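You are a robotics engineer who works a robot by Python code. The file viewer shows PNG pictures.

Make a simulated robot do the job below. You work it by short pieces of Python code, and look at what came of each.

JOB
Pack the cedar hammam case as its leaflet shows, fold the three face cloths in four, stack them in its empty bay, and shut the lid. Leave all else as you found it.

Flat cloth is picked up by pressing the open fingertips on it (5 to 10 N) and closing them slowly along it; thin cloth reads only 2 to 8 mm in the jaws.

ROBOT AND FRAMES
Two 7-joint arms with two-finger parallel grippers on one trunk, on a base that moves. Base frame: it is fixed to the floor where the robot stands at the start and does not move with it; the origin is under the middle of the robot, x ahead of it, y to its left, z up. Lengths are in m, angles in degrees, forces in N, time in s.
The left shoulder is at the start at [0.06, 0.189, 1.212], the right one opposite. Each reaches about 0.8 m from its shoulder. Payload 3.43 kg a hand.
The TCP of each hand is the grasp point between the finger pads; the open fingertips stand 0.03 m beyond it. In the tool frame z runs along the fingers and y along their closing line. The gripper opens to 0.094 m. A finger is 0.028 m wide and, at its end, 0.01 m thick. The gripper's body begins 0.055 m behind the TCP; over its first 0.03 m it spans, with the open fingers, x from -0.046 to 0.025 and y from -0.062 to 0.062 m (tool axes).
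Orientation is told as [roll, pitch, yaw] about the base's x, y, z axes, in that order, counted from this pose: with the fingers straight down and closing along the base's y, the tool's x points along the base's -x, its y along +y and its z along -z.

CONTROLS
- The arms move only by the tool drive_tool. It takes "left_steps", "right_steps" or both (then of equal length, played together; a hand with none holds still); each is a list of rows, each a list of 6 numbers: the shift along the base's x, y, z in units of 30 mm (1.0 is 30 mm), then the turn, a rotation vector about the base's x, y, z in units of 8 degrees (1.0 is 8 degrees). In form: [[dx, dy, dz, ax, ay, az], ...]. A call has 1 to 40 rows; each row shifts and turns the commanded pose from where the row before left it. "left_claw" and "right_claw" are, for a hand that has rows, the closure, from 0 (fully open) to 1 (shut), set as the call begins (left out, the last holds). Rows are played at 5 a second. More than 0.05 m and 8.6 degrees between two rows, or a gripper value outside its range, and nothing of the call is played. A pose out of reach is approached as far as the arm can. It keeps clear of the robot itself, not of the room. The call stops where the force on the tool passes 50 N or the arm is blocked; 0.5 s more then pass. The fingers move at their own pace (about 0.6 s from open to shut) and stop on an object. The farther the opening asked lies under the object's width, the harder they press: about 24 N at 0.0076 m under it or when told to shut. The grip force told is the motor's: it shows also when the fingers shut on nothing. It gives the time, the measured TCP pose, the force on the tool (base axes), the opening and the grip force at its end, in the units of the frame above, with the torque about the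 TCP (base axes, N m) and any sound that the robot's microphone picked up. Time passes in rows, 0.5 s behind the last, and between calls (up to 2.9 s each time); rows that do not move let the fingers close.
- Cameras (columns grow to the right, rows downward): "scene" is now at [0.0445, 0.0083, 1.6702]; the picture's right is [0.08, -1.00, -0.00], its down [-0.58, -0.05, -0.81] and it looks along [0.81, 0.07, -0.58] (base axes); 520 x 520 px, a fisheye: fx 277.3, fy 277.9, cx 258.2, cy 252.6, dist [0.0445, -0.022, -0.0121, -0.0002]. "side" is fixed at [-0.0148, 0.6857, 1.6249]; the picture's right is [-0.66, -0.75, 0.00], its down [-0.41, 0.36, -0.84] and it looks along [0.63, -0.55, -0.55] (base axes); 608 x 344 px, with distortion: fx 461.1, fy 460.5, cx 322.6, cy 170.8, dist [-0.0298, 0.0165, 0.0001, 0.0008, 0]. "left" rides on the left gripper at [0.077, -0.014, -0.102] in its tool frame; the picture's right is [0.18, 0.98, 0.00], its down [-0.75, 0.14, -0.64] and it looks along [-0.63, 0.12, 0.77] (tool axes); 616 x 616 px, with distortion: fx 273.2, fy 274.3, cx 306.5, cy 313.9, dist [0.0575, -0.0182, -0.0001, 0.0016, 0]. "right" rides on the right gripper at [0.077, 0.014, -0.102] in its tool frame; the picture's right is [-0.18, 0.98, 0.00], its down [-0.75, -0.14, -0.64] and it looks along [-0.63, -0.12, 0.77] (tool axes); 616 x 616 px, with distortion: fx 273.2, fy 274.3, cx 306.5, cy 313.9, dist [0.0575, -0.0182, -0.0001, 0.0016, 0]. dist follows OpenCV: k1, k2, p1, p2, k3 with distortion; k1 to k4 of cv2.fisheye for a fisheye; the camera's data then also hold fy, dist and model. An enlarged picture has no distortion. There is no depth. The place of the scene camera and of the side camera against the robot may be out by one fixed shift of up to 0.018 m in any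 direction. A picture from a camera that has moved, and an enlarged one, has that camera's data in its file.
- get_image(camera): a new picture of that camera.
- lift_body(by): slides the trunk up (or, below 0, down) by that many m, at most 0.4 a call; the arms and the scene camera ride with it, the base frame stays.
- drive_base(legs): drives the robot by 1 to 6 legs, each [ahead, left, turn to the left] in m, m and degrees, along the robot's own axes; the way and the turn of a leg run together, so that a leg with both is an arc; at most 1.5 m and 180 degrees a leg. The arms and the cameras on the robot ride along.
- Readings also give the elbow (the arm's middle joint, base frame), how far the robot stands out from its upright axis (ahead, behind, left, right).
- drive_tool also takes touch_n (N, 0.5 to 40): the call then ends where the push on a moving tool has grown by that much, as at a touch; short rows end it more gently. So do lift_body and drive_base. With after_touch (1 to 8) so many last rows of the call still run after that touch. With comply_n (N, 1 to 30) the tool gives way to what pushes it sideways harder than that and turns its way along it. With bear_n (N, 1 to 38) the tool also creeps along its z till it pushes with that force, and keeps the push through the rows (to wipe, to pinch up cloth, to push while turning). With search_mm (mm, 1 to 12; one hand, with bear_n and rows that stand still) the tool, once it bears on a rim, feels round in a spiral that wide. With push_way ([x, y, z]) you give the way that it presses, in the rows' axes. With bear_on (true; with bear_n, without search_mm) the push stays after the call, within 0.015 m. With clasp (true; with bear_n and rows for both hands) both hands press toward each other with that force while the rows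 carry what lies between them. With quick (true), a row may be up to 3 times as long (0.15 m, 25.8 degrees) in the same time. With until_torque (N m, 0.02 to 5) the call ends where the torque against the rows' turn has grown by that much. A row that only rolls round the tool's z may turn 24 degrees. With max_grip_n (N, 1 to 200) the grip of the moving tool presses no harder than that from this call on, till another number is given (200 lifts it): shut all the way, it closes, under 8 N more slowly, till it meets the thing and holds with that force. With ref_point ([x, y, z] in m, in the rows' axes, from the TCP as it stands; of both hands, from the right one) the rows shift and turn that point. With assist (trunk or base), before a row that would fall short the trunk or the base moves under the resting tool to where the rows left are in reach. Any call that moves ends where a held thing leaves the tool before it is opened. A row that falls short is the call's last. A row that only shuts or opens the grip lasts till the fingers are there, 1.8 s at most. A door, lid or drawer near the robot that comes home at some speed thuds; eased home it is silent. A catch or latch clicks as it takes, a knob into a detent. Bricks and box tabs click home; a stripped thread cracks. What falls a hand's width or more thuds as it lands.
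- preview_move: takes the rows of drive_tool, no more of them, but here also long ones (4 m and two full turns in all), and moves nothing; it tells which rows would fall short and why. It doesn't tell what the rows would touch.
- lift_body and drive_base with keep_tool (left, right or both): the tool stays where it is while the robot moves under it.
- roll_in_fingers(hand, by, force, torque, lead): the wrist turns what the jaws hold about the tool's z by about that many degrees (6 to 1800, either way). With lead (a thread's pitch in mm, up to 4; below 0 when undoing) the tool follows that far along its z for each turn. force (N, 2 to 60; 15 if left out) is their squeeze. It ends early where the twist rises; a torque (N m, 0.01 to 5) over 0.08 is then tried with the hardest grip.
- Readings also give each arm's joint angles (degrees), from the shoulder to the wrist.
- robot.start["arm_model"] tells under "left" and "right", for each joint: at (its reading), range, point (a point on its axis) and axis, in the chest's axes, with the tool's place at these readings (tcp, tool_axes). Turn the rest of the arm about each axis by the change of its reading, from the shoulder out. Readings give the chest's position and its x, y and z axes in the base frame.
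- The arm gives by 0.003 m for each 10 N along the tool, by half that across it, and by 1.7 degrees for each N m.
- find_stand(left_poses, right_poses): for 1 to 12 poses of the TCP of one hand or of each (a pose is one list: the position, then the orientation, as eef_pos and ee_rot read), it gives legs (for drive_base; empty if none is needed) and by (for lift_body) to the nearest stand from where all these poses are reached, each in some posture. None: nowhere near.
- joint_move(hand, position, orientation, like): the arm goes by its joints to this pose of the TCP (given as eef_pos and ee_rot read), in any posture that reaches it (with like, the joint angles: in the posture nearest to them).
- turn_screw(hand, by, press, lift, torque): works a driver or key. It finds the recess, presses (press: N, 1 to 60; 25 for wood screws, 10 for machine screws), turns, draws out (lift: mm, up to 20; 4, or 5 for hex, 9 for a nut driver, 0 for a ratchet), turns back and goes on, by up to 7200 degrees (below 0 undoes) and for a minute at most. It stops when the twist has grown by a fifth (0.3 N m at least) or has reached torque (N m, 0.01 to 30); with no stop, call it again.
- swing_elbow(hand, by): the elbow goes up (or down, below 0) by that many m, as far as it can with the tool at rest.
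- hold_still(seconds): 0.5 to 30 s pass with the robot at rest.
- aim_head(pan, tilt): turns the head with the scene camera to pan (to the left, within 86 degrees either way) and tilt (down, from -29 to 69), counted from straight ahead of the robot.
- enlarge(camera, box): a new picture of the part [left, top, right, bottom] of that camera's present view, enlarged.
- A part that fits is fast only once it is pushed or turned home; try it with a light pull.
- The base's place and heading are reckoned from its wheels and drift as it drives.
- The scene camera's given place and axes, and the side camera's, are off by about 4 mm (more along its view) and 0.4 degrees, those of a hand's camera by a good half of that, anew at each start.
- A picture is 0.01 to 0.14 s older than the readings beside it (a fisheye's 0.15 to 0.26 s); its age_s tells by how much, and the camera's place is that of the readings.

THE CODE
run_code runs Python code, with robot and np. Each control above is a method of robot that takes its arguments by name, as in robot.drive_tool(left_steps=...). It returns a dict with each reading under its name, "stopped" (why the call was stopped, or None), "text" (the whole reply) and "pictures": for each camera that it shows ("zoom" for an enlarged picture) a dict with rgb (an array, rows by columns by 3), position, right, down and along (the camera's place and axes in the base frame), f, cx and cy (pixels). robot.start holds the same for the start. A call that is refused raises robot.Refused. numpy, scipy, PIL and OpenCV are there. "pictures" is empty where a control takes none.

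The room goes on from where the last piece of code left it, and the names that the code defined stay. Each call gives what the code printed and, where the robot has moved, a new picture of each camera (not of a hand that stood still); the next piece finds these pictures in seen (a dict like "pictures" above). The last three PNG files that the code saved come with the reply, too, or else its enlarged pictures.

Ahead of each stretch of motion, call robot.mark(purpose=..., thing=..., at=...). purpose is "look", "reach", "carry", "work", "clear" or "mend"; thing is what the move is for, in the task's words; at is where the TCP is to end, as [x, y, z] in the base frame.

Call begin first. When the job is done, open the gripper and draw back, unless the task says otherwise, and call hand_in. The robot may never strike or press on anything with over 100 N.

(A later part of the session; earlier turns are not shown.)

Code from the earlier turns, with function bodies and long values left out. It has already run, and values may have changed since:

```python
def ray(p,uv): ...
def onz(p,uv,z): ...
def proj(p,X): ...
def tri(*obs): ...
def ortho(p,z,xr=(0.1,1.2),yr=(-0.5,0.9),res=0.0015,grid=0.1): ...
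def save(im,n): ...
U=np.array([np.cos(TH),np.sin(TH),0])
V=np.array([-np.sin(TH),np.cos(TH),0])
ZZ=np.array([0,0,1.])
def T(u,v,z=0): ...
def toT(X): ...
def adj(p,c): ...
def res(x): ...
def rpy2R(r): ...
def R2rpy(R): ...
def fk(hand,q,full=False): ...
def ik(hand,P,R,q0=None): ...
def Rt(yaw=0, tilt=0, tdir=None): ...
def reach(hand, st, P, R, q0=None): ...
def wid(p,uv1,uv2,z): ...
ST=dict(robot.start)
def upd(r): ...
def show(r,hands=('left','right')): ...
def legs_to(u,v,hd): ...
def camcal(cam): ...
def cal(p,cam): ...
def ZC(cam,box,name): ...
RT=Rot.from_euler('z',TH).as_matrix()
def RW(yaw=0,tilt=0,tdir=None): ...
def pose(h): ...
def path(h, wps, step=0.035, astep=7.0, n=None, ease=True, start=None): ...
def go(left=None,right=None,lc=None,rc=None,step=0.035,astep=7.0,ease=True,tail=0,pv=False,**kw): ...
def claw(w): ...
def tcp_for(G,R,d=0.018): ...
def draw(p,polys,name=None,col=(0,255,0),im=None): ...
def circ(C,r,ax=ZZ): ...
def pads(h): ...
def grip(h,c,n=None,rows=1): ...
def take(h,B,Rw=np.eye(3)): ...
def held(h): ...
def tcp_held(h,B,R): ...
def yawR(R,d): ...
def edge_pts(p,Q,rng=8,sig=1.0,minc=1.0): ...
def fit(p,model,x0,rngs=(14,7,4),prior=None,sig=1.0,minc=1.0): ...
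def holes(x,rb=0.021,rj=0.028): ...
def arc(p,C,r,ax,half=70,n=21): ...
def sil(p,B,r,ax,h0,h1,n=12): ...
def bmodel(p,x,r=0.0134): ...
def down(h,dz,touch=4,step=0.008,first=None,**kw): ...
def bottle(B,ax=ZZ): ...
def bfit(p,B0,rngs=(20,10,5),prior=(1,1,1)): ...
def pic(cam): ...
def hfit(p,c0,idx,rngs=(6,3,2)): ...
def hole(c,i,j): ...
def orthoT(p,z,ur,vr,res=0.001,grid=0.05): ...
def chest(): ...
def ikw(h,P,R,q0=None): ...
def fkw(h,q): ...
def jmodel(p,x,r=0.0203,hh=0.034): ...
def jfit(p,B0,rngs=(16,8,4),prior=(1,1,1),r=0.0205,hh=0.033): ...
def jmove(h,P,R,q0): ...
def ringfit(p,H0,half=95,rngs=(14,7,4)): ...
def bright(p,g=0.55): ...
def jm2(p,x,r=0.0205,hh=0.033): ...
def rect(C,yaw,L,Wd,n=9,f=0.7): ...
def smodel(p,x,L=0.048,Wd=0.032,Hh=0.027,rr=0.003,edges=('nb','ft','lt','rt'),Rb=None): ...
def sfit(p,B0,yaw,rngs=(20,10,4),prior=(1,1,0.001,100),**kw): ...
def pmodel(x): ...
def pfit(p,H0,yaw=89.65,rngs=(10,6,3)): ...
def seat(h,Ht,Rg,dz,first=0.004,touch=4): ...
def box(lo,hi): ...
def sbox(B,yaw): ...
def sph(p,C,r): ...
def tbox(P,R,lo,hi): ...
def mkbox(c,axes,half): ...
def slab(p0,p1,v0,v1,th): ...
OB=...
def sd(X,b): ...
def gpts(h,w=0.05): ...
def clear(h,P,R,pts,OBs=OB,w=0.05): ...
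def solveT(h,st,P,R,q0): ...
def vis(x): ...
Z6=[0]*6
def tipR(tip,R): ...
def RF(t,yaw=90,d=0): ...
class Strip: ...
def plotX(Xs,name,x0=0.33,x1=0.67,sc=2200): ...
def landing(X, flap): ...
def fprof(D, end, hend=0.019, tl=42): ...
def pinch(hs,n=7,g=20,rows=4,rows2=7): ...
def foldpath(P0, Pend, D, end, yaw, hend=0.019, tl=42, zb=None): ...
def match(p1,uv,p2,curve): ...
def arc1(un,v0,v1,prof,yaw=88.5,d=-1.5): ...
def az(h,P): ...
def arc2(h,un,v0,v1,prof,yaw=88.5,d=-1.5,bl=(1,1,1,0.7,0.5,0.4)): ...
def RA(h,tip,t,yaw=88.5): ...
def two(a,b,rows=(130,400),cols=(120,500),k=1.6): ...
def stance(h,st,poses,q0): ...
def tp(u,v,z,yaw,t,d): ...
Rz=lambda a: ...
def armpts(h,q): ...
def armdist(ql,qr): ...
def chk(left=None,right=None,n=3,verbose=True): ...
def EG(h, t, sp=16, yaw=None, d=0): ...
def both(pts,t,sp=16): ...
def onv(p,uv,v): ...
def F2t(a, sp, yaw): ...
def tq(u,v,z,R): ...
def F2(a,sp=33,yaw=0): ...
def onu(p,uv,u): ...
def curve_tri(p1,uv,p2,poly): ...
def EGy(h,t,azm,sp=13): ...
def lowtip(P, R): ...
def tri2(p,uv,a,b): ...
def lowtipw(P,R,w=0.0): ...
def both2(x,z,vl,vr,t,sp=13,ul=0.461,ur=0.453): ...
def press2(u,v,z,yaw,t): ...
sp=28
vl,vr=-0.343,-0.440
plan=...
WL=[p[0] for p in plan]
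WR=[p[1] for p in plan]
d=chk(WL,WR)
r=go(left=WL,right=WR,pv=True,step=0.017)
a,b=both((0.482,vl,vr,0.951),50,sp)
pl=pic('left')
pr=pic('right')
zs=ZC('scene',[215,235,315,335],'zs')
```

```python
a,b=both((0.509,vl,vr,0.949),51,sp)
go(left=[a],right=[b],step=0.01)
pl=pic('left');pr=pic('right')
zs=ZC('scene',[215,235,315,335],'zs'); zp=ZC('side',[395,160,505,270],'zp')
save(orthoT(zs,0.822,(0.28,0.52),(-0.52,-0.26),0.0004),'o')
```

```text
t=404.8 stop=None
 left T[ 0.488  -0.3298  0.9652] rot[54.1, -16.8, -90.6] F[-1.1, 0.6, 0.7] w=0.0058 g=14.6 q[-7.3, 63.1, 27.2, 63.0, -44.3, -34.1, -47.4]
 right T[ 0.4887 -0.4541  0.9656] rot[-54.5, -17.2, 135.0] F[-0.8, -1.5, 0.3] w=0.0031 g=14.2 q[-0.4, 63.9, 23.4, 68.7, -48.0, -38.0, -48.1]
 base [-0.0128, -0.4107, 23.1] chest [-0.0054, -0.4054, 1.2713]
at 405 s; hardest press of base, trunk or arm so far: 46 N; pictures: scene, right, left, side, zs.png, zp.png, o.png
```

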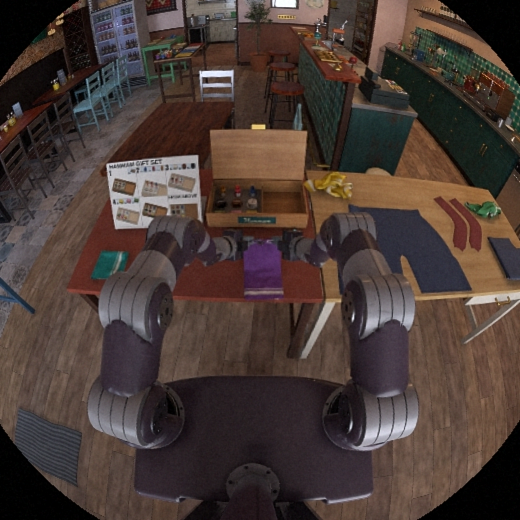

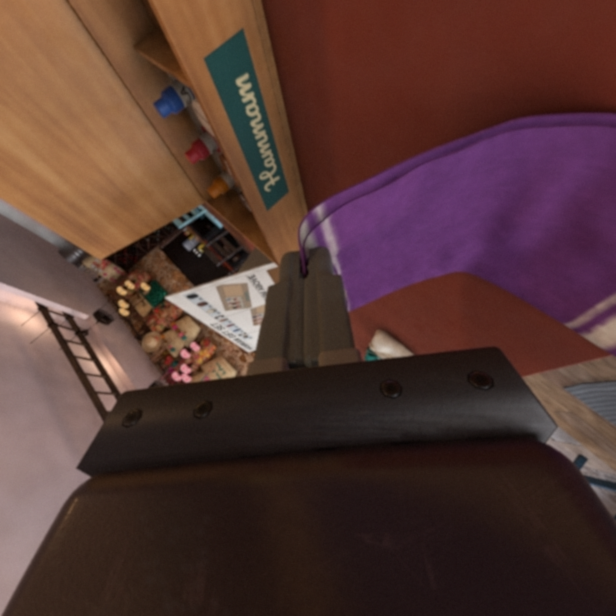

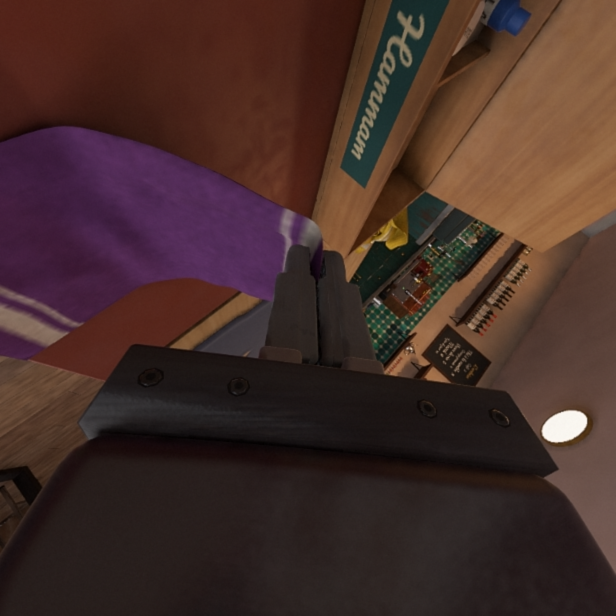

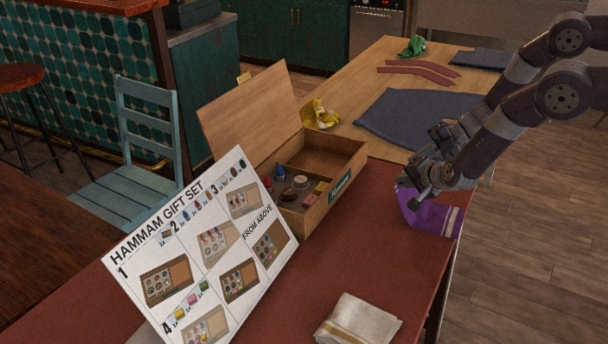

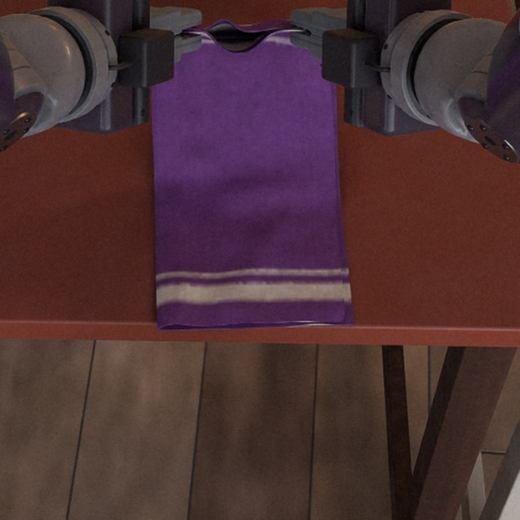

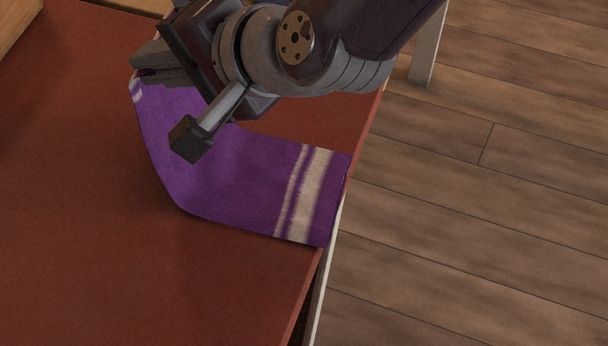

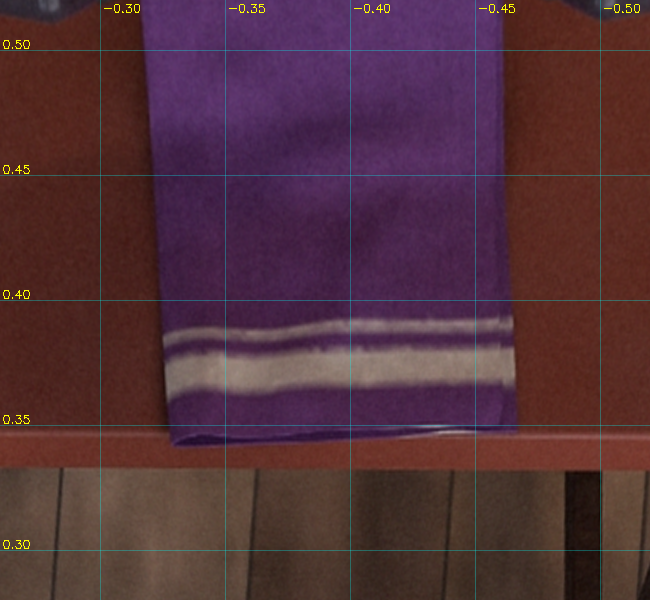

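```python
def b3(x,z,dv,t=51): return both2(x,z,vl+dv,vr+dv,t,sp,0.339,0.342)
plan=[b3(0.136,0.943,-0.001),b3(0.113,0.927,-0.003),b3(0.083,0.897,-0.005),b3(0.055,0.870,-0.007),b3(0.036,0.852,-0.008),b3(0.024,0.843,-0.009)]
WL=[p[0] for p in plan]; WR=[p[1] for p in plan]
if chk(WL,WR,verbose=False)>0.165:
    robot.mark(purpose='work',thing='purple face cloth, second fold',at=[float(x) for x in WL[-1][0]])
    go(left=WL,right=WR,step=0.016)
    pl=pic('left');pr=pic('right')
    zs=ZC('scene',[215,245,315,335],'zs'); zp=ZC('side',[395,170,505,280],'zp')
    save(orthoT(zs,0.826,(0.28,0.52),(-0.52,-0.26),0.0004),'o')
```

```text
min arm distance 0.181
t=407.9 stop=None
 left T[ 0.3419 -0.3372  0.8594] rot[54.7, -17.3, -90.3] F[-0.5, 0.5, 0.5] w=0.0058 g=14.1 q[-11.5, 65.6, 46.8, 68.4, -23.5, -57.5, -69.6]
 right T[ 0.3452 -0.4628  0.86  ] rot[-54.4, -17.2, 134.5] F[-0.3, -0.9, 0.1] w=0.0031 g=14.4 q[0.5, 67.4, 41.9, 74.6, -32.5, -59.6, -71.7]
 base [-0.0128, -0.4107, 23.1] chest [-0.0061, -0.4058, 1.2713]
at 408 s; hardest press of base, trunk or arm so far: 46 N; pictures: scene, right, left, side, zs.png, zp.png, o.png
```

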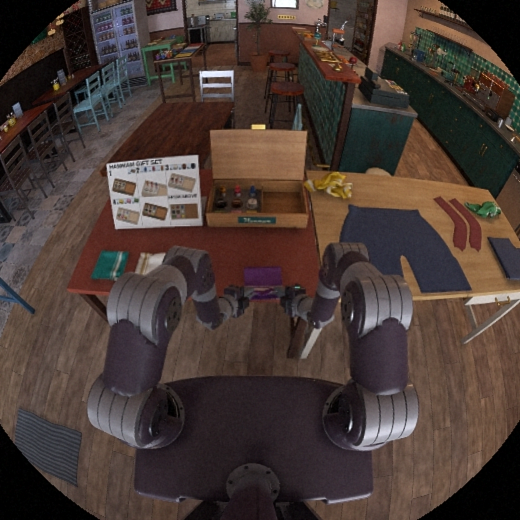

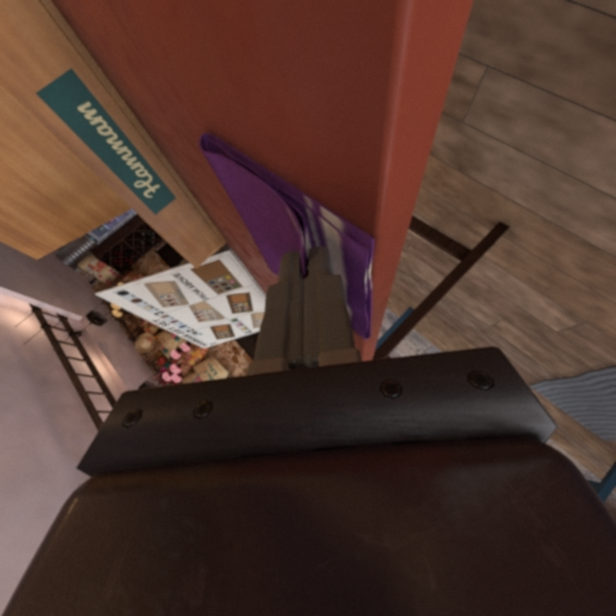

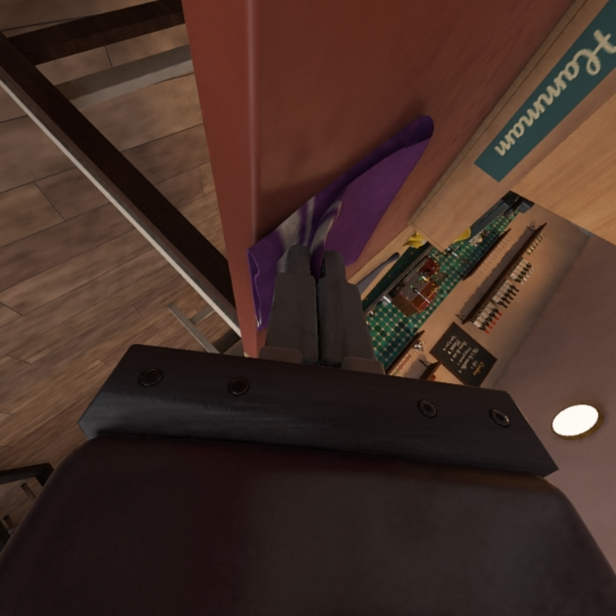

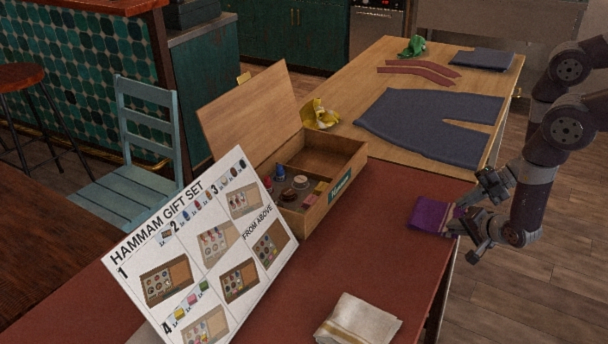

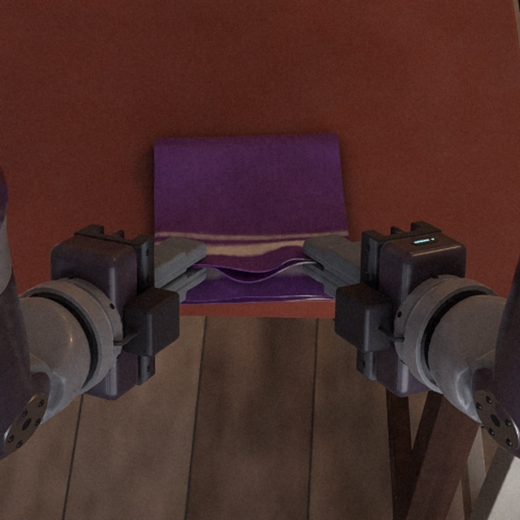

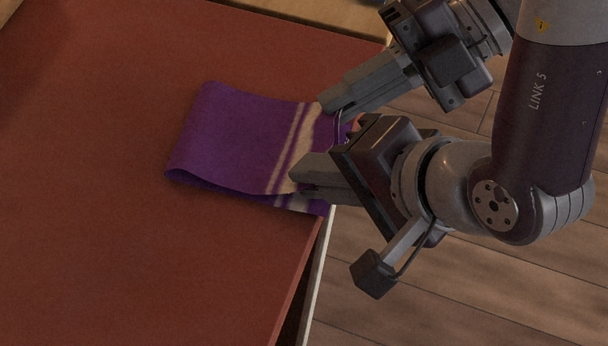

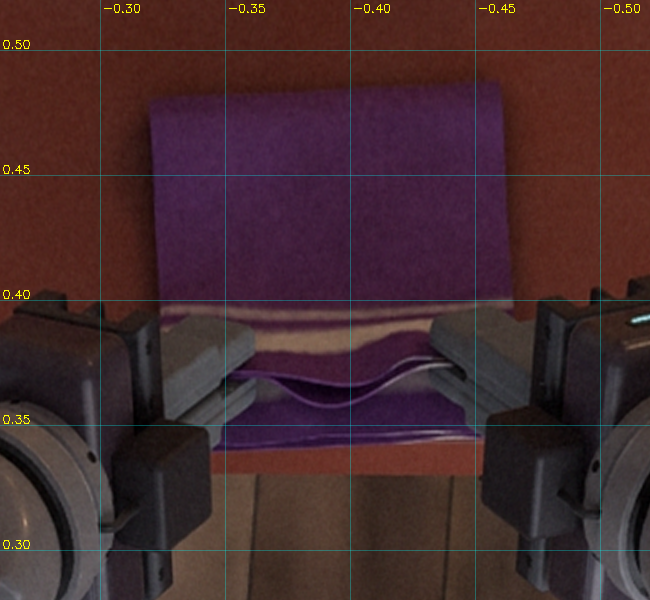

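```python
PL,RL=pose('left'); PR,RR=pose('right')
robot.mark(purpose='clear',thing='purple face cloth',at=[float(x) for x in PL-0.06*U+0.06*ZZ+0.12*V])
r=upd(robot.drive_tool(left_steps=[Z6],right_steps=[Z6],left_claw=claw(0.017),right_claw=claw(0.014))); show(r)
WL=[(PL-0.03*U+0.004*ZZ+0.008*V,RL),(PL-0.055*U+0.02*ZZ+0.03*V,RL),tipR(T(0.29,-0.24,0.90),EG('left',48,16))]
WR=[(PR-0.03*U+0.004*ZZ-0.008*V,RR),(PR-0.05*U+0.02*ZZ-0.008*V,RR),tipR(T(0.335,-0.425,0.885),EG('right',46,12))]
if chk(WL,WR)>0.165:
    go(left=WL,right=WR,step=0.022)
    zs=ZC('scene',[215,245,315,335],'zs'); zp=ZC('side',[395,170,505,280],'zp')
    save(orthoT(zs,0.826,(0.28,0.52),(-0.52,-0.26),0.0004),'o')
```

```text
t=408.4 stop=None
 left T[ 0.3419 -0.3375  0.8595] rot[54.7, -17.3, -90.3] F[-0.4, 0.4, 0.6] w=0.0170 g=0.0 q[-11.6, 65.6, 46.8, 68.4, -23.5, -57.4, -69.5]
 right T[ 0.3451 -0.4631  0.86  ] rot[-54.4, -17.3, 134.5] F[-0.5, -0.7, 0.2] w=0.0139 g=0.1 q[0.5, 67.4, 41.9, 74.6, -32.5, -59.5, -71.7]
 base [-0.0128, -0.4107, 23.1] chest [-0.0061, -0.4058, 1.2713]
  ! left_mean force: [-0.44, 0.52, 0.57]
  ! right_mean force: [-0.28, -0.82, 0.04]
d 0.198 [-11, 63, 51, 73, -23, -62, -72] 0.0 [2, 65, 46, 79, -32, -64, -75] 0.0
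d 0.22 [-7, 58, 55, 79, -25, -66, -75] 0.0 [2, 60, 48, 84, -32, -67, -77] 0.0
d 0.233 [1, 44, 58, 93, -20, -63, -82] 0.0 [-17, 51, 45, 90, 2, -54, -78] 0.0
min arm distance 0.187
t=410.8 stop=None
 left T[ 0.2683 -0.2315  0.9186] rot[48.9, -10.7, -79.5] F[-0.1, 0.0, 1.1] w=0.0170 g=0.0 q[1.0, 42.9, 58.4, 92.8, -19.3, -63.0, -82.1]
 right T[ 0.3141 -0.4308  0.9052] rot[-46.4, -8.3, 121.2] F[-0.2, -1.1, 0.3] w=0.0139 g=0.1 q[-17.0, 50.8, 46.0, 89.5, 1.0, -53.4, -78.5]
 base [-0.0128, -0.4107, 23.1] chest [-0.0067, -0.4054, 1.2713]
at 411 s; hardest press of base, trunk or arm so far: 46 N; pictures: scene, right, left, side, zs.png, zp.png, o.png
```

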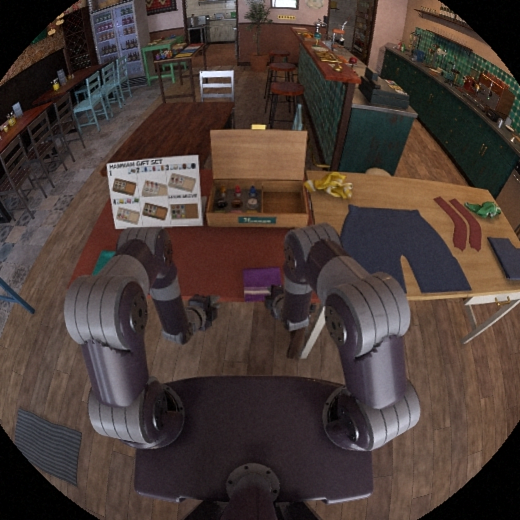

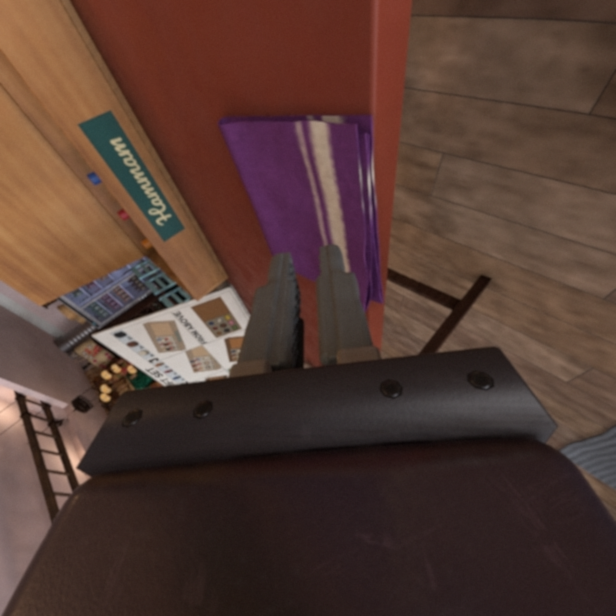

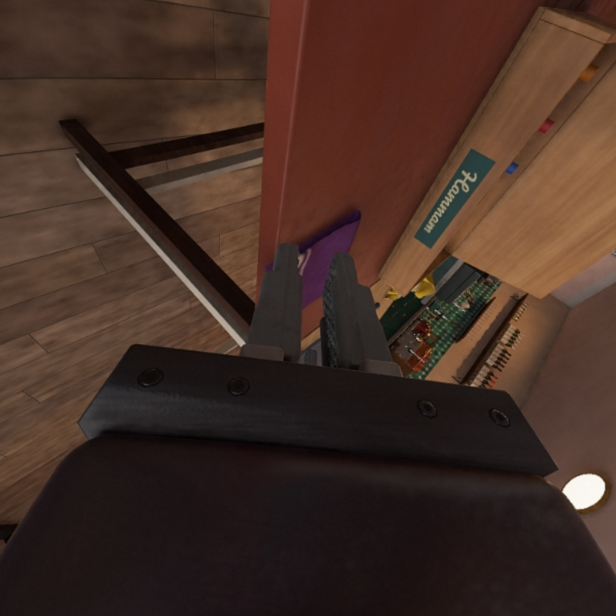

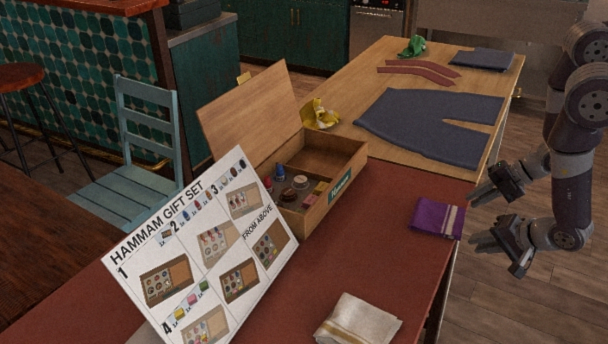

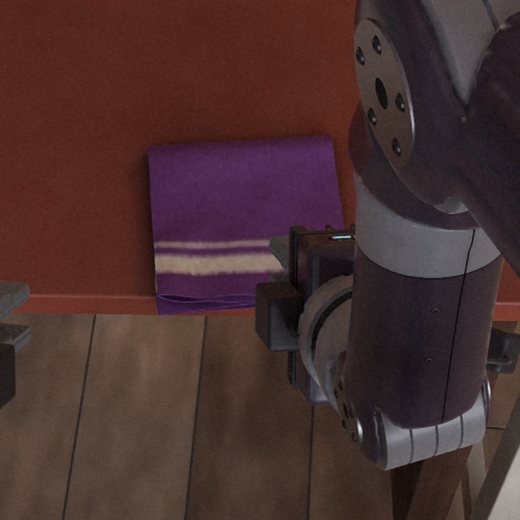

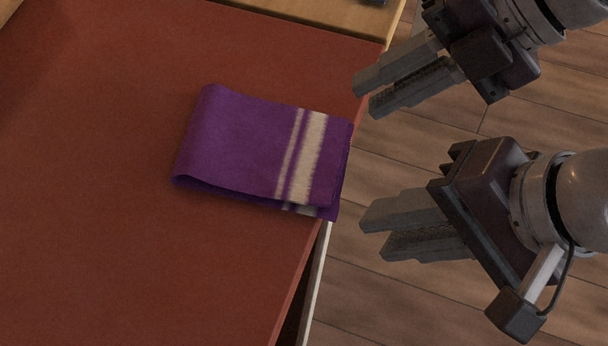

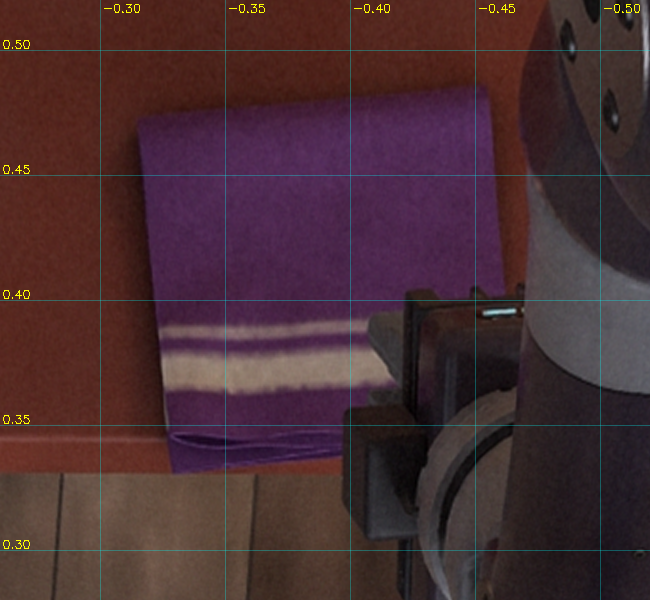

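```python
GRp=EGy('right',44,5,10)
WR=[lowtipw(T(0.380,-0.398,0.852),GRp,0.014),lowtipw(T(0.386,-0.395,0.828),GRp,0.014)]
if chk(None,WR,verbose=False)>0.17:
    robot.mark(purpose='work',thing='folded purple face cloth, slide it over the table edge',at=[float(x) for x in WR[-1][0]-0.022*U])
    go(right=WR,step=0.02)
    r=upd(robot.drive_tool(right_steps=[Z6]*3,bear_n=5,push_way=[0,0,-1])); show(r,['right'])
    P,R=pose('right'); C=T(0.386,-0.395,0.824)
    go(right=[(C-0.022*U+Rz(-5)@(P-C),Rz(-5)@R)],step=0.01,bear_n=5,push_way=[0,0,-1])
    P,R=pose('right'); GR2=EG('right',64,13)
    WR=[(P+0.022*ZZ-0.004*U,R),tipR(T(0.305,-0.398,0.858),EG('right',56,12)),tipR(T(0.290,-0.398,0.822),GR2)]
    if chk(None,WR,verbose=False)>0.165:
        robot.mark(purpose='reach',thing='folded purple face cloth',at=[float(x) for x in WR[-1][0]])
        go(right=WR,step=0.022)
        zr=ZC('right',[170,110,470,410],'zr'); zl=ZC('left',[200,130,440,370],'zl'); zp=ZC('side',[395,170,505,280],'zp')
```

```text
min arm distance 0.226
t=413.0 stop=None
 right T[ 0.3774 -0.401   0.8592] rot[-44.6, -7.1, 123.9] F[-0.5, -0.4, 0.1] w=0.0139 g=0.1 q[-17.6, 65.5, 36.5, 72.1, -0.4, -39.2, -79.9]
 base [-0.0128, -0.4107, 23.1] chest [-0.0067, -0.4051, 1.2713]
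t=413.8 stop=None
 right T[ 0.3772 -0.4012  0.8576] rot[-44.8, -7.1, 124.0] F[-1.2, -0.4, 5.0] w=0.0133 g=0.0 q[-17.5, 66.0, 36.4, 71.6, -0.5, -39.4, -79.9]
 base [-0.0128, -0.4107, 23.1] chest [-0.0074, -0.4054, 1.2715]
  ! left_mean force: [-0.21, -0.03, 1.07]
  ! right_mean force: [-0.47, -0.67, 2.4]
t=415.1 stop=None
 right T[ 0.3559 -0.4004  0.8574] rot[-44.9, -7.1, 119.1] F[1.0, -0.4, 4.4] w=0.0129 g=0.1 q[-21.0, 64.1, 38.9, 74.6, 8.3, -43.1, -80.5]
 base [-0.0127, -0.4107, 23.1] chest [-0.0071, -0.4053, 1.2714]
min arm distance 0.207
t=417.2 stop=None
 right T[ 0.263  -0.4044  0.8328] rot[-64.3, -5.6, 123.7] F[-0.5, -1.2, -0.3] w=0.0139 g=0.0 q[-30.5, 74.7, 52.2, 70.4, 15.7, -81.1, -78.7]
 base [-0.0127, -0.4107, 23.1] chest [-0.0073, -0.4052, 1.2714]
at 417 s; hardest press of base, trunk or arm so far: 46 N; pictures: scene, right, side, zr.png, zl.png, zp.png
```

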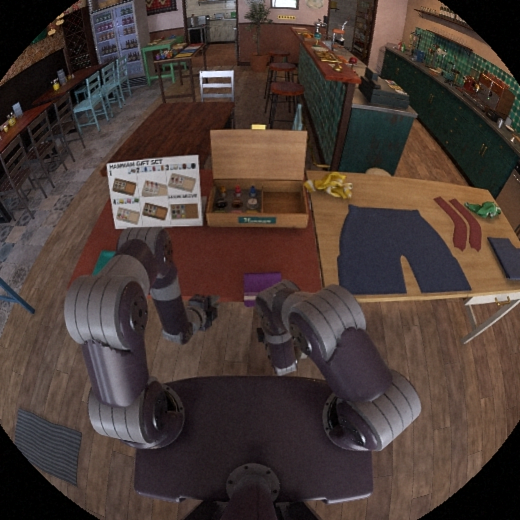

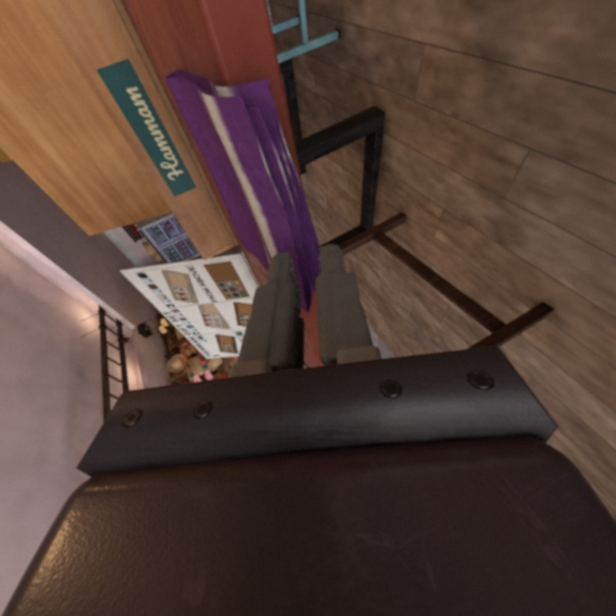

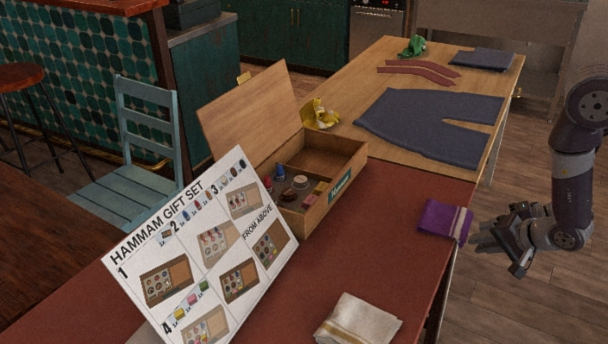

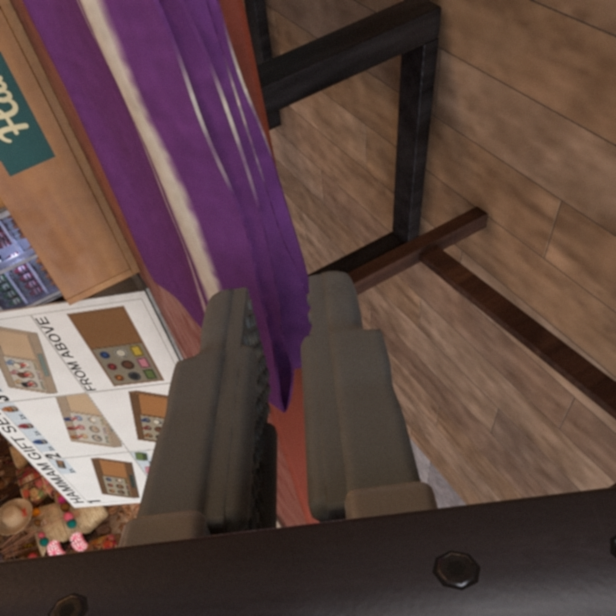

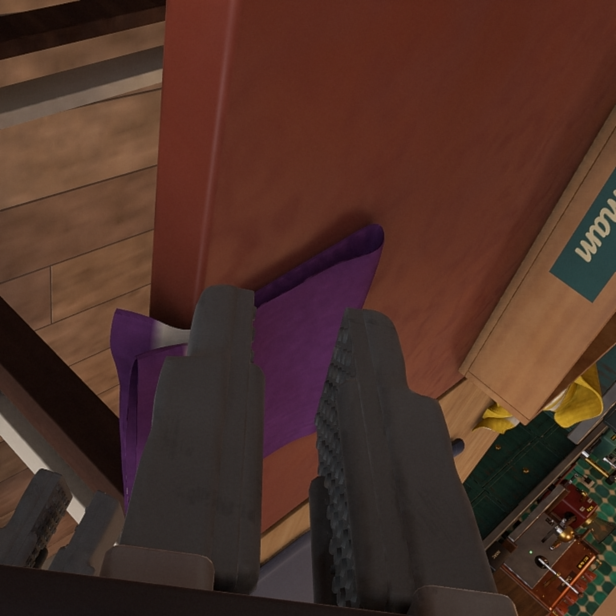

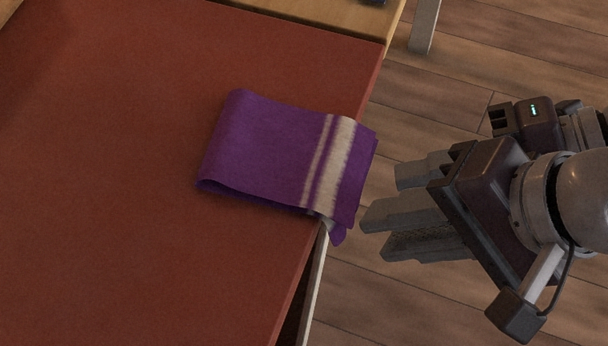

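```python
for n,uv in [('low',(250,100)),('low',(280,190)),('low',(307,280)),('top',(215,150)),('top',(250,260)),('face low',(268,135)),('face low',(245,5))]:
    print(n,[np.round(onu(zr,uv,u),3).tolist() for u in (0.312,0.318,0.324,0.339)])
pr=pic('right')
print('bevel',[np.round(onu(pr,(207,5),u),4).tolist() for u in (0.335,0.34,0.345)])
print('L view corner',[toT(onz(zl,[(117,309)],z)).tolist() for z in (0.81,0.80)],toT(onz(zl,[(228,50)],0.819)),toT(onz(zl,[(203,280)],0.819)))
```

```text
low [[0.312, -0.445, 0.807], [0.318, -0.442, 0.804], [0.324, -0.44, 0.802], [0.339, -0.433, 0.796]]
low [[0.312, -0.421, 0.804], [0.318, -0.417, 0.801], [0.324, -0.413, 0.799], [0.339, -0.403, 0.793]]
low [[0.312, -0.389, 0.801], [0.318, -0.383, 0.798], [0.324, -0.378, 0.795], [0.339, -0.364, 0.789]]
top [[0.312, -0.438, 0.818], [0.318, -0.435, 0.816], [0.324, -0.432, 0.814], [0.339, -0.424, 0.81]]
top [[0.312, -0.405, 0.817], [0.318, -0.4, 0.815], [0.324, -0.396, 0.813], [0.339, -0.384, 0.808]]
face low [[0.312, -0.436, 0.804], [0.318, -0.433, 0.801], [0.324, -0.429, 0.799], [0.339, -0.421, 0.793]]
face low [[0.312, -0.463, 0.803], [0.318, -0.461, 0.801], [0.324, -0.459, 0.798], [0.339, -0.454, 0.792]]
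bevel [[0.335, -0.495, 0.8174], [0.34, -0.4947, 0.8161], [0.345, -0.4944, 0.8148]]
L view corner [[0.31440549062753953, -0.31202455251265654, 0.81], [0.32210780122240795, -0.3243268387445631, 0.8]] [ 0.3436 -0.2261  0.819 ] [ 0.3457 -0.3072  0.819 ]
at 417 s; hardest press of base, trunk or arm so far: 46 N; pictures: none, as the robot has not moved
```

```python
WR=[tipR(T(0.305,-0.398,0.814),GR2),tipR(T(0.3465,-0.398,0.813),GR2),tipR(T(0.3455,-0.398,0.842),GR2)]
if chk(None,WR,verbose=False)>0.165:
    robot.mark(purpose='reach',thing='folded purple face cloth',at=[float(x) for x in WR[-1][0]])
    go(right=WR,step=0.009,rc=claw(0.06))
    zr0=ZC('right',[200,120,460,380],'zr0'); zl0=ZC('left',[220,220,340,340],'zl0')
```

```text
min arm distance 0.22
t=419.8 stop=None
 right T[ 0.3191 -0.4057  0.8546] rot[-64.6, -5.8, 124.1] F[-0.5, -0.9, -0.6] w=0.0598 g=0.1 q[-23.6, 70.8, 48.6, 70.2, 9.3, -74.3, -81.9]
 base [-0.0128, -0.4107, 23.1] chest [-0.007, -0.4053, 1.2714]
at 420 s; hardest press of base, trunk or arm so far: 46 N; pictures: scene, right, side, zr0.png, zl0.png
```

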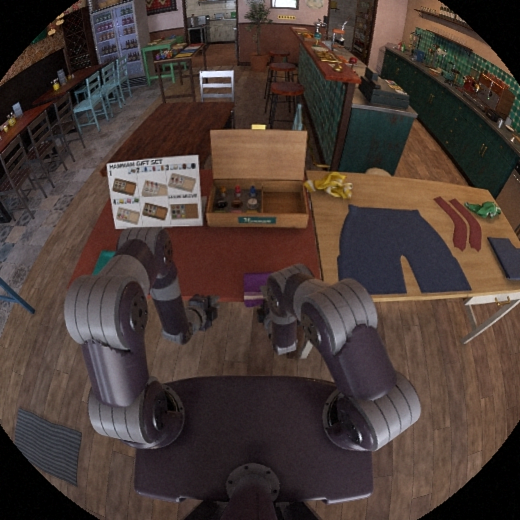

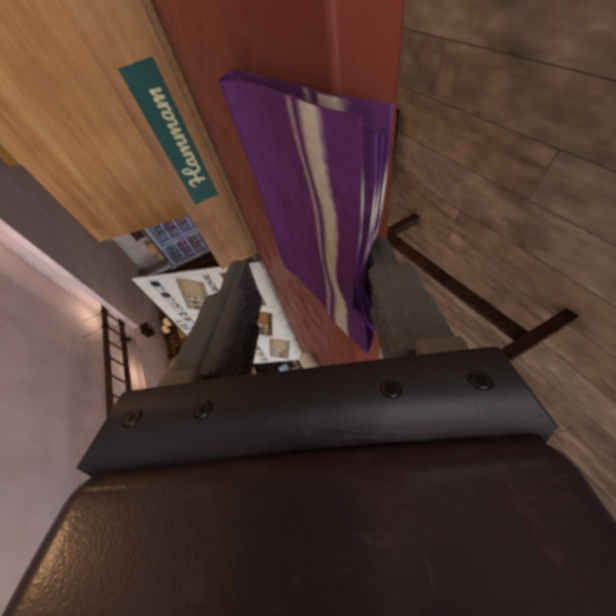

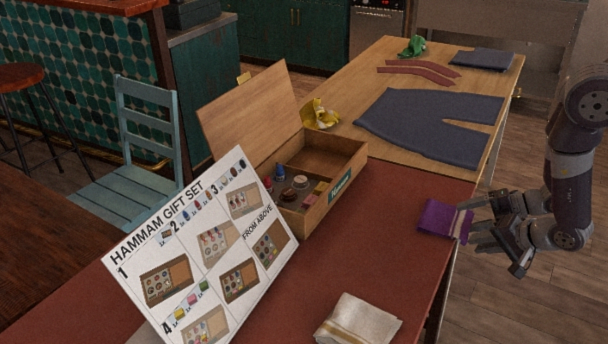

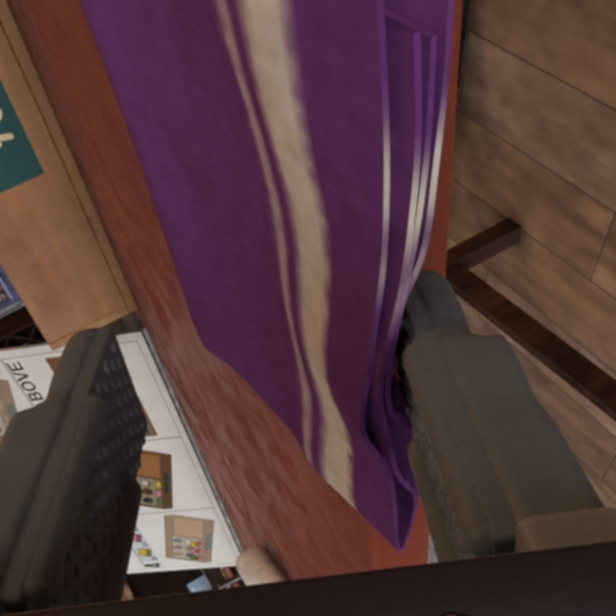

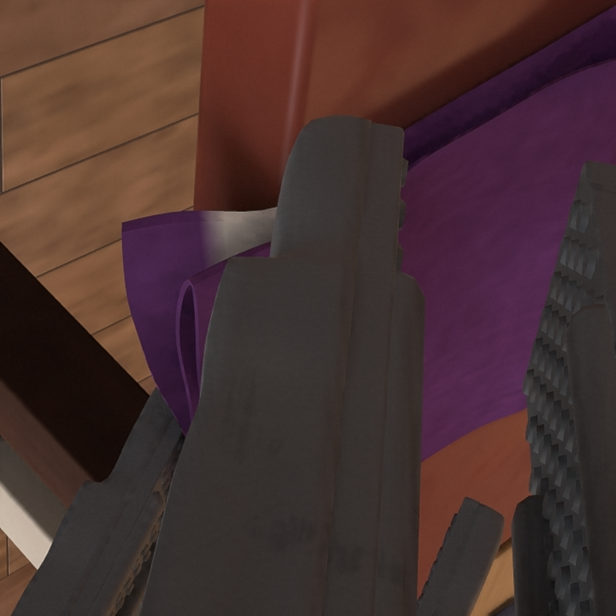

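```python
import inspect
print(pose('right'), pose('left'))
```

```text
(array([ 0.4487, -0.2551,  0.8546]), array([[ 0.5578, -0.4064,  0.7237],
       [-0.8238, -0.1649,  0.5423],
       [-0.1011, -0.8987, -0.4267]])) (array([ 0.3358, -0.113 ,  0.9184]), array([[-0.1791,  0.6195,  0.7643],
       [ 0.9662,  0.2573,  0.0178],
       [-0.1857,  0.7416, -0.6447]]))
at 420 s; hardest press of base, trunk or arm so far: 46 N; pictures: none, as the robot has not moved
```

```python
P,R=pose('right')
robot.mark(purpose='reach',thing='purple face cloth',at=[float(a) for a in P])
r=grip('right',1.0,n=16)
```

```text
t=422.5 stop=None
 right T[ 0.3187 -0.4053  0.8549] rot[-64.4, -6.0, 124.1] F[-0.6, -0.9, 0.0] w=0.0048 g=14.6 q[-23.6, 70.6, 48.7, 70.3, 9.2, -74.2, -81.7]
 base [-0.0128, -0.4107, 23.1] chest [-0.0071, -0.4052, 1.2714]
  ! left_mean force: [-0.02, -0.07, 1.0]
  ! right_mean force: [-0.45, -0.89, -0.16]
at 423 s; hardest press of base, trunk or arm so far: 46 N; pictures: scene, right, side
```

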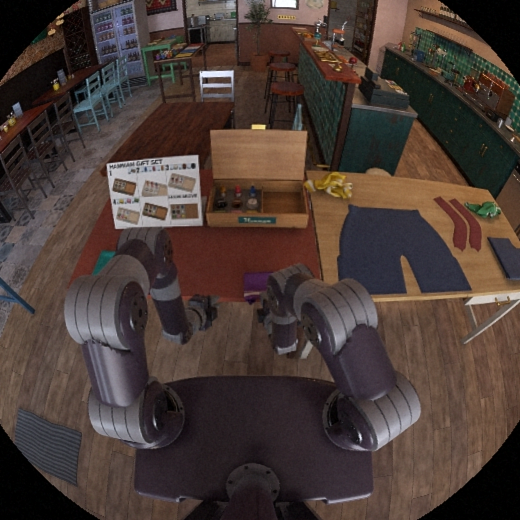

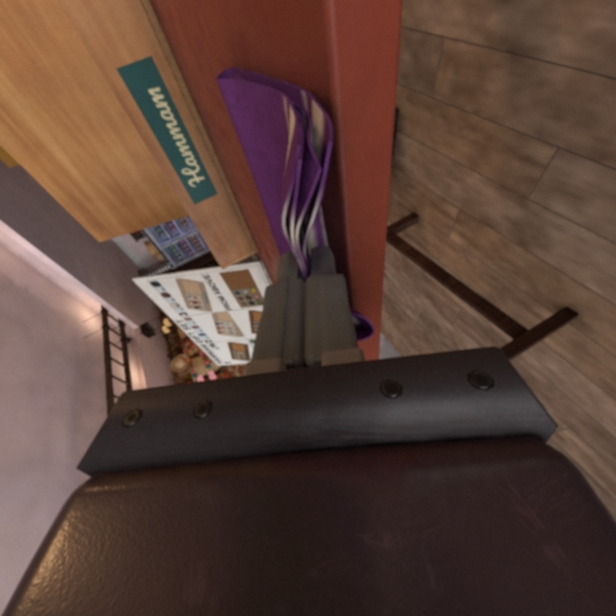

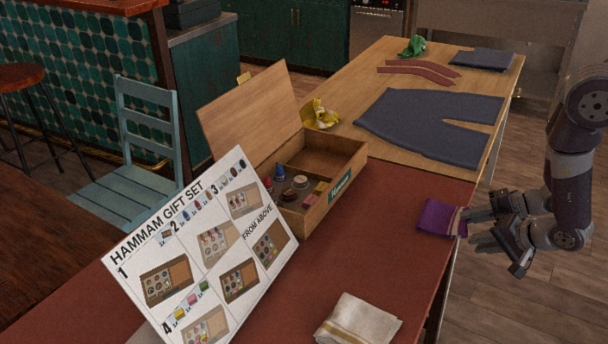

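```python
print(OB)
print(toT([ST['robot x, y, heading'][0],ST['robot x, y, heading'][1],0]))
print({k:v for k,v in ST.items() if 'stand' in k or 'elbow' in k})
```

```text
{'leaf': (array([0.7731, 0.081 , 0.9555]), array([[ 0.4881,  0.    ,  0.8728],
       [ 0.    ,  1.    ,  0.    ],
       [ 0.8728,  0.    , -0.4881]]), array([0.1547, 0.209 , 0.003 ])), 'lid': (array([ 0.9653, -0.376 ,  1.0143]), array([[ 0.2714,  0.    ,  0.9625],
       [ 0.    ,  1.    ,  0.    ],
       [ 0.9625,  0.    , -0.2714]]), array([0.1179, 0.216 , 0.0045])), 'case': (array([ 0.8095, -0.376 ,  0.861 ]), array([[1., 0., 0.],
       [0., 1., 0.],
       [0., 0., 1.]]), array([0.1195, 0.216 , 0.041 ])), 'table': (array([ 0.74, -0.08,  0.72]), array([[1., 0., 0.],
       [0., 1., 0.],
       [0., 0., 1.]]), array([0.4 , 0.54, 0.1 ]))}
[-0.167  -0.3754  0.    ]
{'left_elbow': [0.207, -0.105, 1.323], 'right_elbow': [0.306, -0.3591, 1.216], 'stands out': [0.51, 0.26, 0.27, 0.28]}
at 423 s; hardest press of base, trunk or arm so far: 46 N; pictures: none, as the robot has not moved
```

```python
def bayposes(sp=8,azm=0,k=0,h='right'):
    v=-0.49
    return [tipR(T(0.62,v+0.03,1.05),EGy(h,50,azm,sp)),tipR(T(0.88,v,1.04),EGy(h,45,azm,sp)),tipR(T(0.895,v,0.95),EGy(h,40,azm,sp)),tipR(T(0.85,v,0.895),EGy(h,36,azm,sp)),tipR(T(0.797,v,0.862+0.012*k),EGy(h,30,azm,sp))]
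TT=lambda L:[(toT(P),RT.T@R) for P,R in L]
q0=ST['right_joint angles']
for st in [(0.18,-0.28,0,1.27),(0.10,-0.30,0,1.27),(0.10,-0.30,0,1.20),(0.18,-0.28,0,1.2),(0.18,-0.28,0,1.35)]:
    print(st); stance('right',st,TT(bayposes(10)),q0)
```

```text
(0.18, -0.28, 0, 1.27)
right [  9.  20.  39. 128. -20. -58. -85.] 0.0004 elbow [ 0.44 -0.5   1.47] wrist [ 0.44 -0.5   1.2 ]
right [  7.  59.   3.  82. -66. -17. -30.] 0.0021 elbow [ 0.53 -0.51  1.4 ] wrist [ 0.72 -0.53  1.2 ]
right [  7.  77.  -4.  69. -87. -14.  -8.] 0.0011 elbow [ 0.55 -0.51  1.32] wrist [ 0.75 -0.53  1.13]
right [  7.  74.   8.  68. -71. -15. -26.] 0.0007 elbow [ 0.55 -0.51  1.3 ] wrist [ 0.71 -0.53  1.08]
right [  8.  71.  15.  72. -67. -15. -31.] 0.0002 elbow [ 0.55 -0.51  1.3 ] wrist [ 0.68 -0.53  1.06]
(0.1, -0.3, 0, 1.27)
right [  2.  24.  37. 113. -17. -45. -79.] 0.0003 elbow [ 0.38 -0.5   1.46] wrist [ 0.44 -0.5   1.2 ]
right [   4.   77.   -6.   53. -131.  -17.   39.] 0.0046 elbow [ 0.47 -0.51  1.33] wrist [ 0.72 -0.53  1.2 ]
right [   4.  104.  -12.   20. -155.  -30.   65.] 9.6835 elbow [ 0.47 -0.51  1.19] wrist [ 0.73 -0.53  1.13]
right [   4.   96.   -1.   29. -148.  -24.   57.] 0.0005 elbow [ 0.47 -0.51  1.2 ] wrist [ 0.71 -0.53  1.08]
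right [   5.   84.   14.   38. -140.  -19.   47.] 0.0004 elbow [ 0.47 -0.51  1.23] wrist [ 0.68 -0.53  1.06]
(0.1, -0.3, 0, 1.2)
right [  2.  13.  30. 120. -21. -34. -74.] 0.0005 elbow [ 0.33 -0.5   1.45] wrist [ 0.44 -0.5   1.2 ]
right [   4.   68.   -5.   55. -142.  -22.   51.] 0.0036 elbow [ 0.46 -0.51  1.3 ] wrist [ 0.72 -0.53  1.2 ]
right [   4.   94.  -12.   25. -158.  -35.   68.] 0.003 elbow [ 0.48 -0.51  1.17] wrist [ 0.75 -0.53  1.13]
right [   4.   79.    4.   43. -145.  -22.   54.] 0.0005 elbow [ 0.48 -0.51  1.21] wrist [ 0.71 -0.53  1.08]
right [   5.   71.   13.   52. -139.  -19.   47.] 0.0003 elbow [ 0.47 -0.51  1.23] wrist [ 0.68 -0.53  1.06]
(0.18, -0.28, 0, 1.2)
right [  9.   7.  30. 137. -24. -45. -79.] 0.0005 elbow [ 0.38 -0.49  1.46] wrist [ 0.44 -0.5   1.2 ]
right [  7.  52.  -3.  87. -90. -15.  -5.] 0.0032 elbow [ 0.51 -0.5   1.37] wrist [ 0.72 -0.53  1.2 ]
right [   7.   68.   -5.   76. -103.  -15.    8.] 0.0006 elbow [ 0.54 -0.51  1.3 ] wrist [ 0.75 -0.53  1.13]
right [  7.  62.  11.  74. -84. -14. -12.] 0.0009 elbow [ 0.54 -0.51  1.29] wrist [ 0.71 -0.53  1.08]
right [  8.  58.  18.  78. -80. -14. -18.] 0.0002 elbow [ 0.53 -0.51  1.29] wrist [ 0.68 -0.53  1.06]
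(0.18, -0.28, 0, 1.35)
right [  9.  34.  48. 114. -18. -67. -88.] 0.0003 elbow [ 0.49 -0.51  1.47] wrist [ 0.44 -0.5   1.2 ]
right [  7.  67.   9.  72. -53. -19. -44.] 0.0014 elbow [ 0.55 -0.51  1.42] wrist [ 0.72 -0.53  1.2 ]
right [  7.  91.  -5.  56. -84. -14. -11.] 0.0017 elbow [ 0.56 -0.51  1.32] wrist [ 0.75 -0.53  1.13]
right [  7.  90.   5.  54. -73. -15. -24.] 0.0006 elbow [ 0.55 -0.51  1.3 ] wrist [ 0.71 -0.53  1.08]
right [  8.  87.  12.  58. -68. -15. -29.] 0.0002 elbow [ 0.55 -0.51  1.3 ] wrist [ 0.68 -0.53  1.06]
at 423 s; hardest press of base, trunk or arm so far: 46 N; pictures: none, as the robot has not moved
```

```python
WR=[tipR(T(0.352,-0.398,0.885),EG('right',62,13)),tipR(T(0.39,-0.41,0.97),EG('right',56,13)),tipR(T(0.40,-0.47,1.05),EG('right',52,13)),tipR(T(0.39,-0.56,1.07),EG('right',50,13))]
WL=[tipR(T(0.27,-0.225,0.91),EG('left',48,16)),tipR(T(0.24,-0.19,0.935),EG('left',47,16)),tipR(T(0.22,-0.17,0.95),EG('left',46,16)),tipR(T(0.20,-0.16,0.96),EG('left',45,16))]
chk(WL,WR); go(left=WL,right=WR,pv=True)
for st in [(0.18,-0.28,0,1.27),(0.15,-0.28,0,1.27)]:
    print(st); q=q0
    for P,R in TT(bayposes(13)):
        q,e,pts=solveT('right',st,P,R,q); print(np.round(q),round(e,3),clear('right',P,R,pts,w=0.005))
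```

```text
d 0.231 [5, 40, 60, 96, -23, -65, -85] 0.0 [-23, 60, 49, 79, 9, -71, -82] 0.0
d 0.298 [17, 34, 61, 104, -32, -65, -89] 0.0 [-17, 42, 44, 91, 3, -54, -82] 0.0
d 0.377 [25, 30, 61, 109, -38, -63, -91] 0.0 [-6, 26, 39, 103, -12, -41, -77] 0.0
d 0.378 [30, 27, 61, 113, -42, -61, -94] 0.0 [10, 23, 35, 107, -33, -39, -69] 0.0
min arm distance 0.223
11 every row is in reach
(0.18, -0.28, 0, 1.27)
[ 12.  21.  39. 128. -26. -58. -83.] 0.0 {'leaf': (0.376, -21), 'lid': (0.343, -11), 'case': (0.171, -6), 'table': (0.225, -6)}
[  9.  59.   3.  80. -74. -20. -24.] 0.002 {'leaf': (0.338, -154), 'lid': (0.088, -11), 'case': (0.135, -6), 'table': (0.217, -6)}
[  8.  78.  -3.  67. -92. -18.  -4.] 0.001 {'leaf': (0.336, -138), 'lid': (0.047, -11), 'case': (0.047, -6), 'table': (0.129, -6)}
[  9.  76.   6.  68. -79. -18. -19.] 0.001 {'leaf': (0.336, -146), 'lid': (0.074, -11), 'case': (-0.006, -6), 'table': (0.076, -6)}
[  9.  73.  12.  72. -75. -18. -25.] 0.0 {'leaf': (0.336, -154), 'lid': (0.125, -11), 'case': (-0.037, -6), 'table': (0.045, -6)}
(0.15, -0.28, 0, 1.27)
[ 11.  24.  35. 124. -26. -53. -81.] 0.005 {'leaf': (0.376, -21), 'lid': (0.343, -11), 'case': (0.171, -6), 'table': (0.225, -6)}
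[  8.  66.  -2.  72. -91. -19.  -5.] 0.003 {'leaf': (0.338, -154), 'lid': (0.088, -11), 'case': (0.135, -6), 'table': (0.217, -6)}
[   8.   86.   -8.   54. -116.  -20.   22.] 0.001 {'leaf': (0.336, -138), 'lid': (0.047, -11), 'case': (0.047, -6), 'table': (0.129, -6)}
[   8.   82.    3.   57. -102.  -18.    5.] 0.001 {'leaf': (0.336, -146), 'lid': (0.074, -11), 'case': (-0.006, -6), 'table': (0.076, -6)}
[  9.  77.  11.  62. -96. -17.  -2.] 0.0 {'leaf': (0.336, -154), 'lid': (0.125, -11), 'case': (-0.037, -6), 'table': (0.045, -6)}
at 423 s; hardest press of base, trunk or arm so far: 46 N; pictures: scene, side
```

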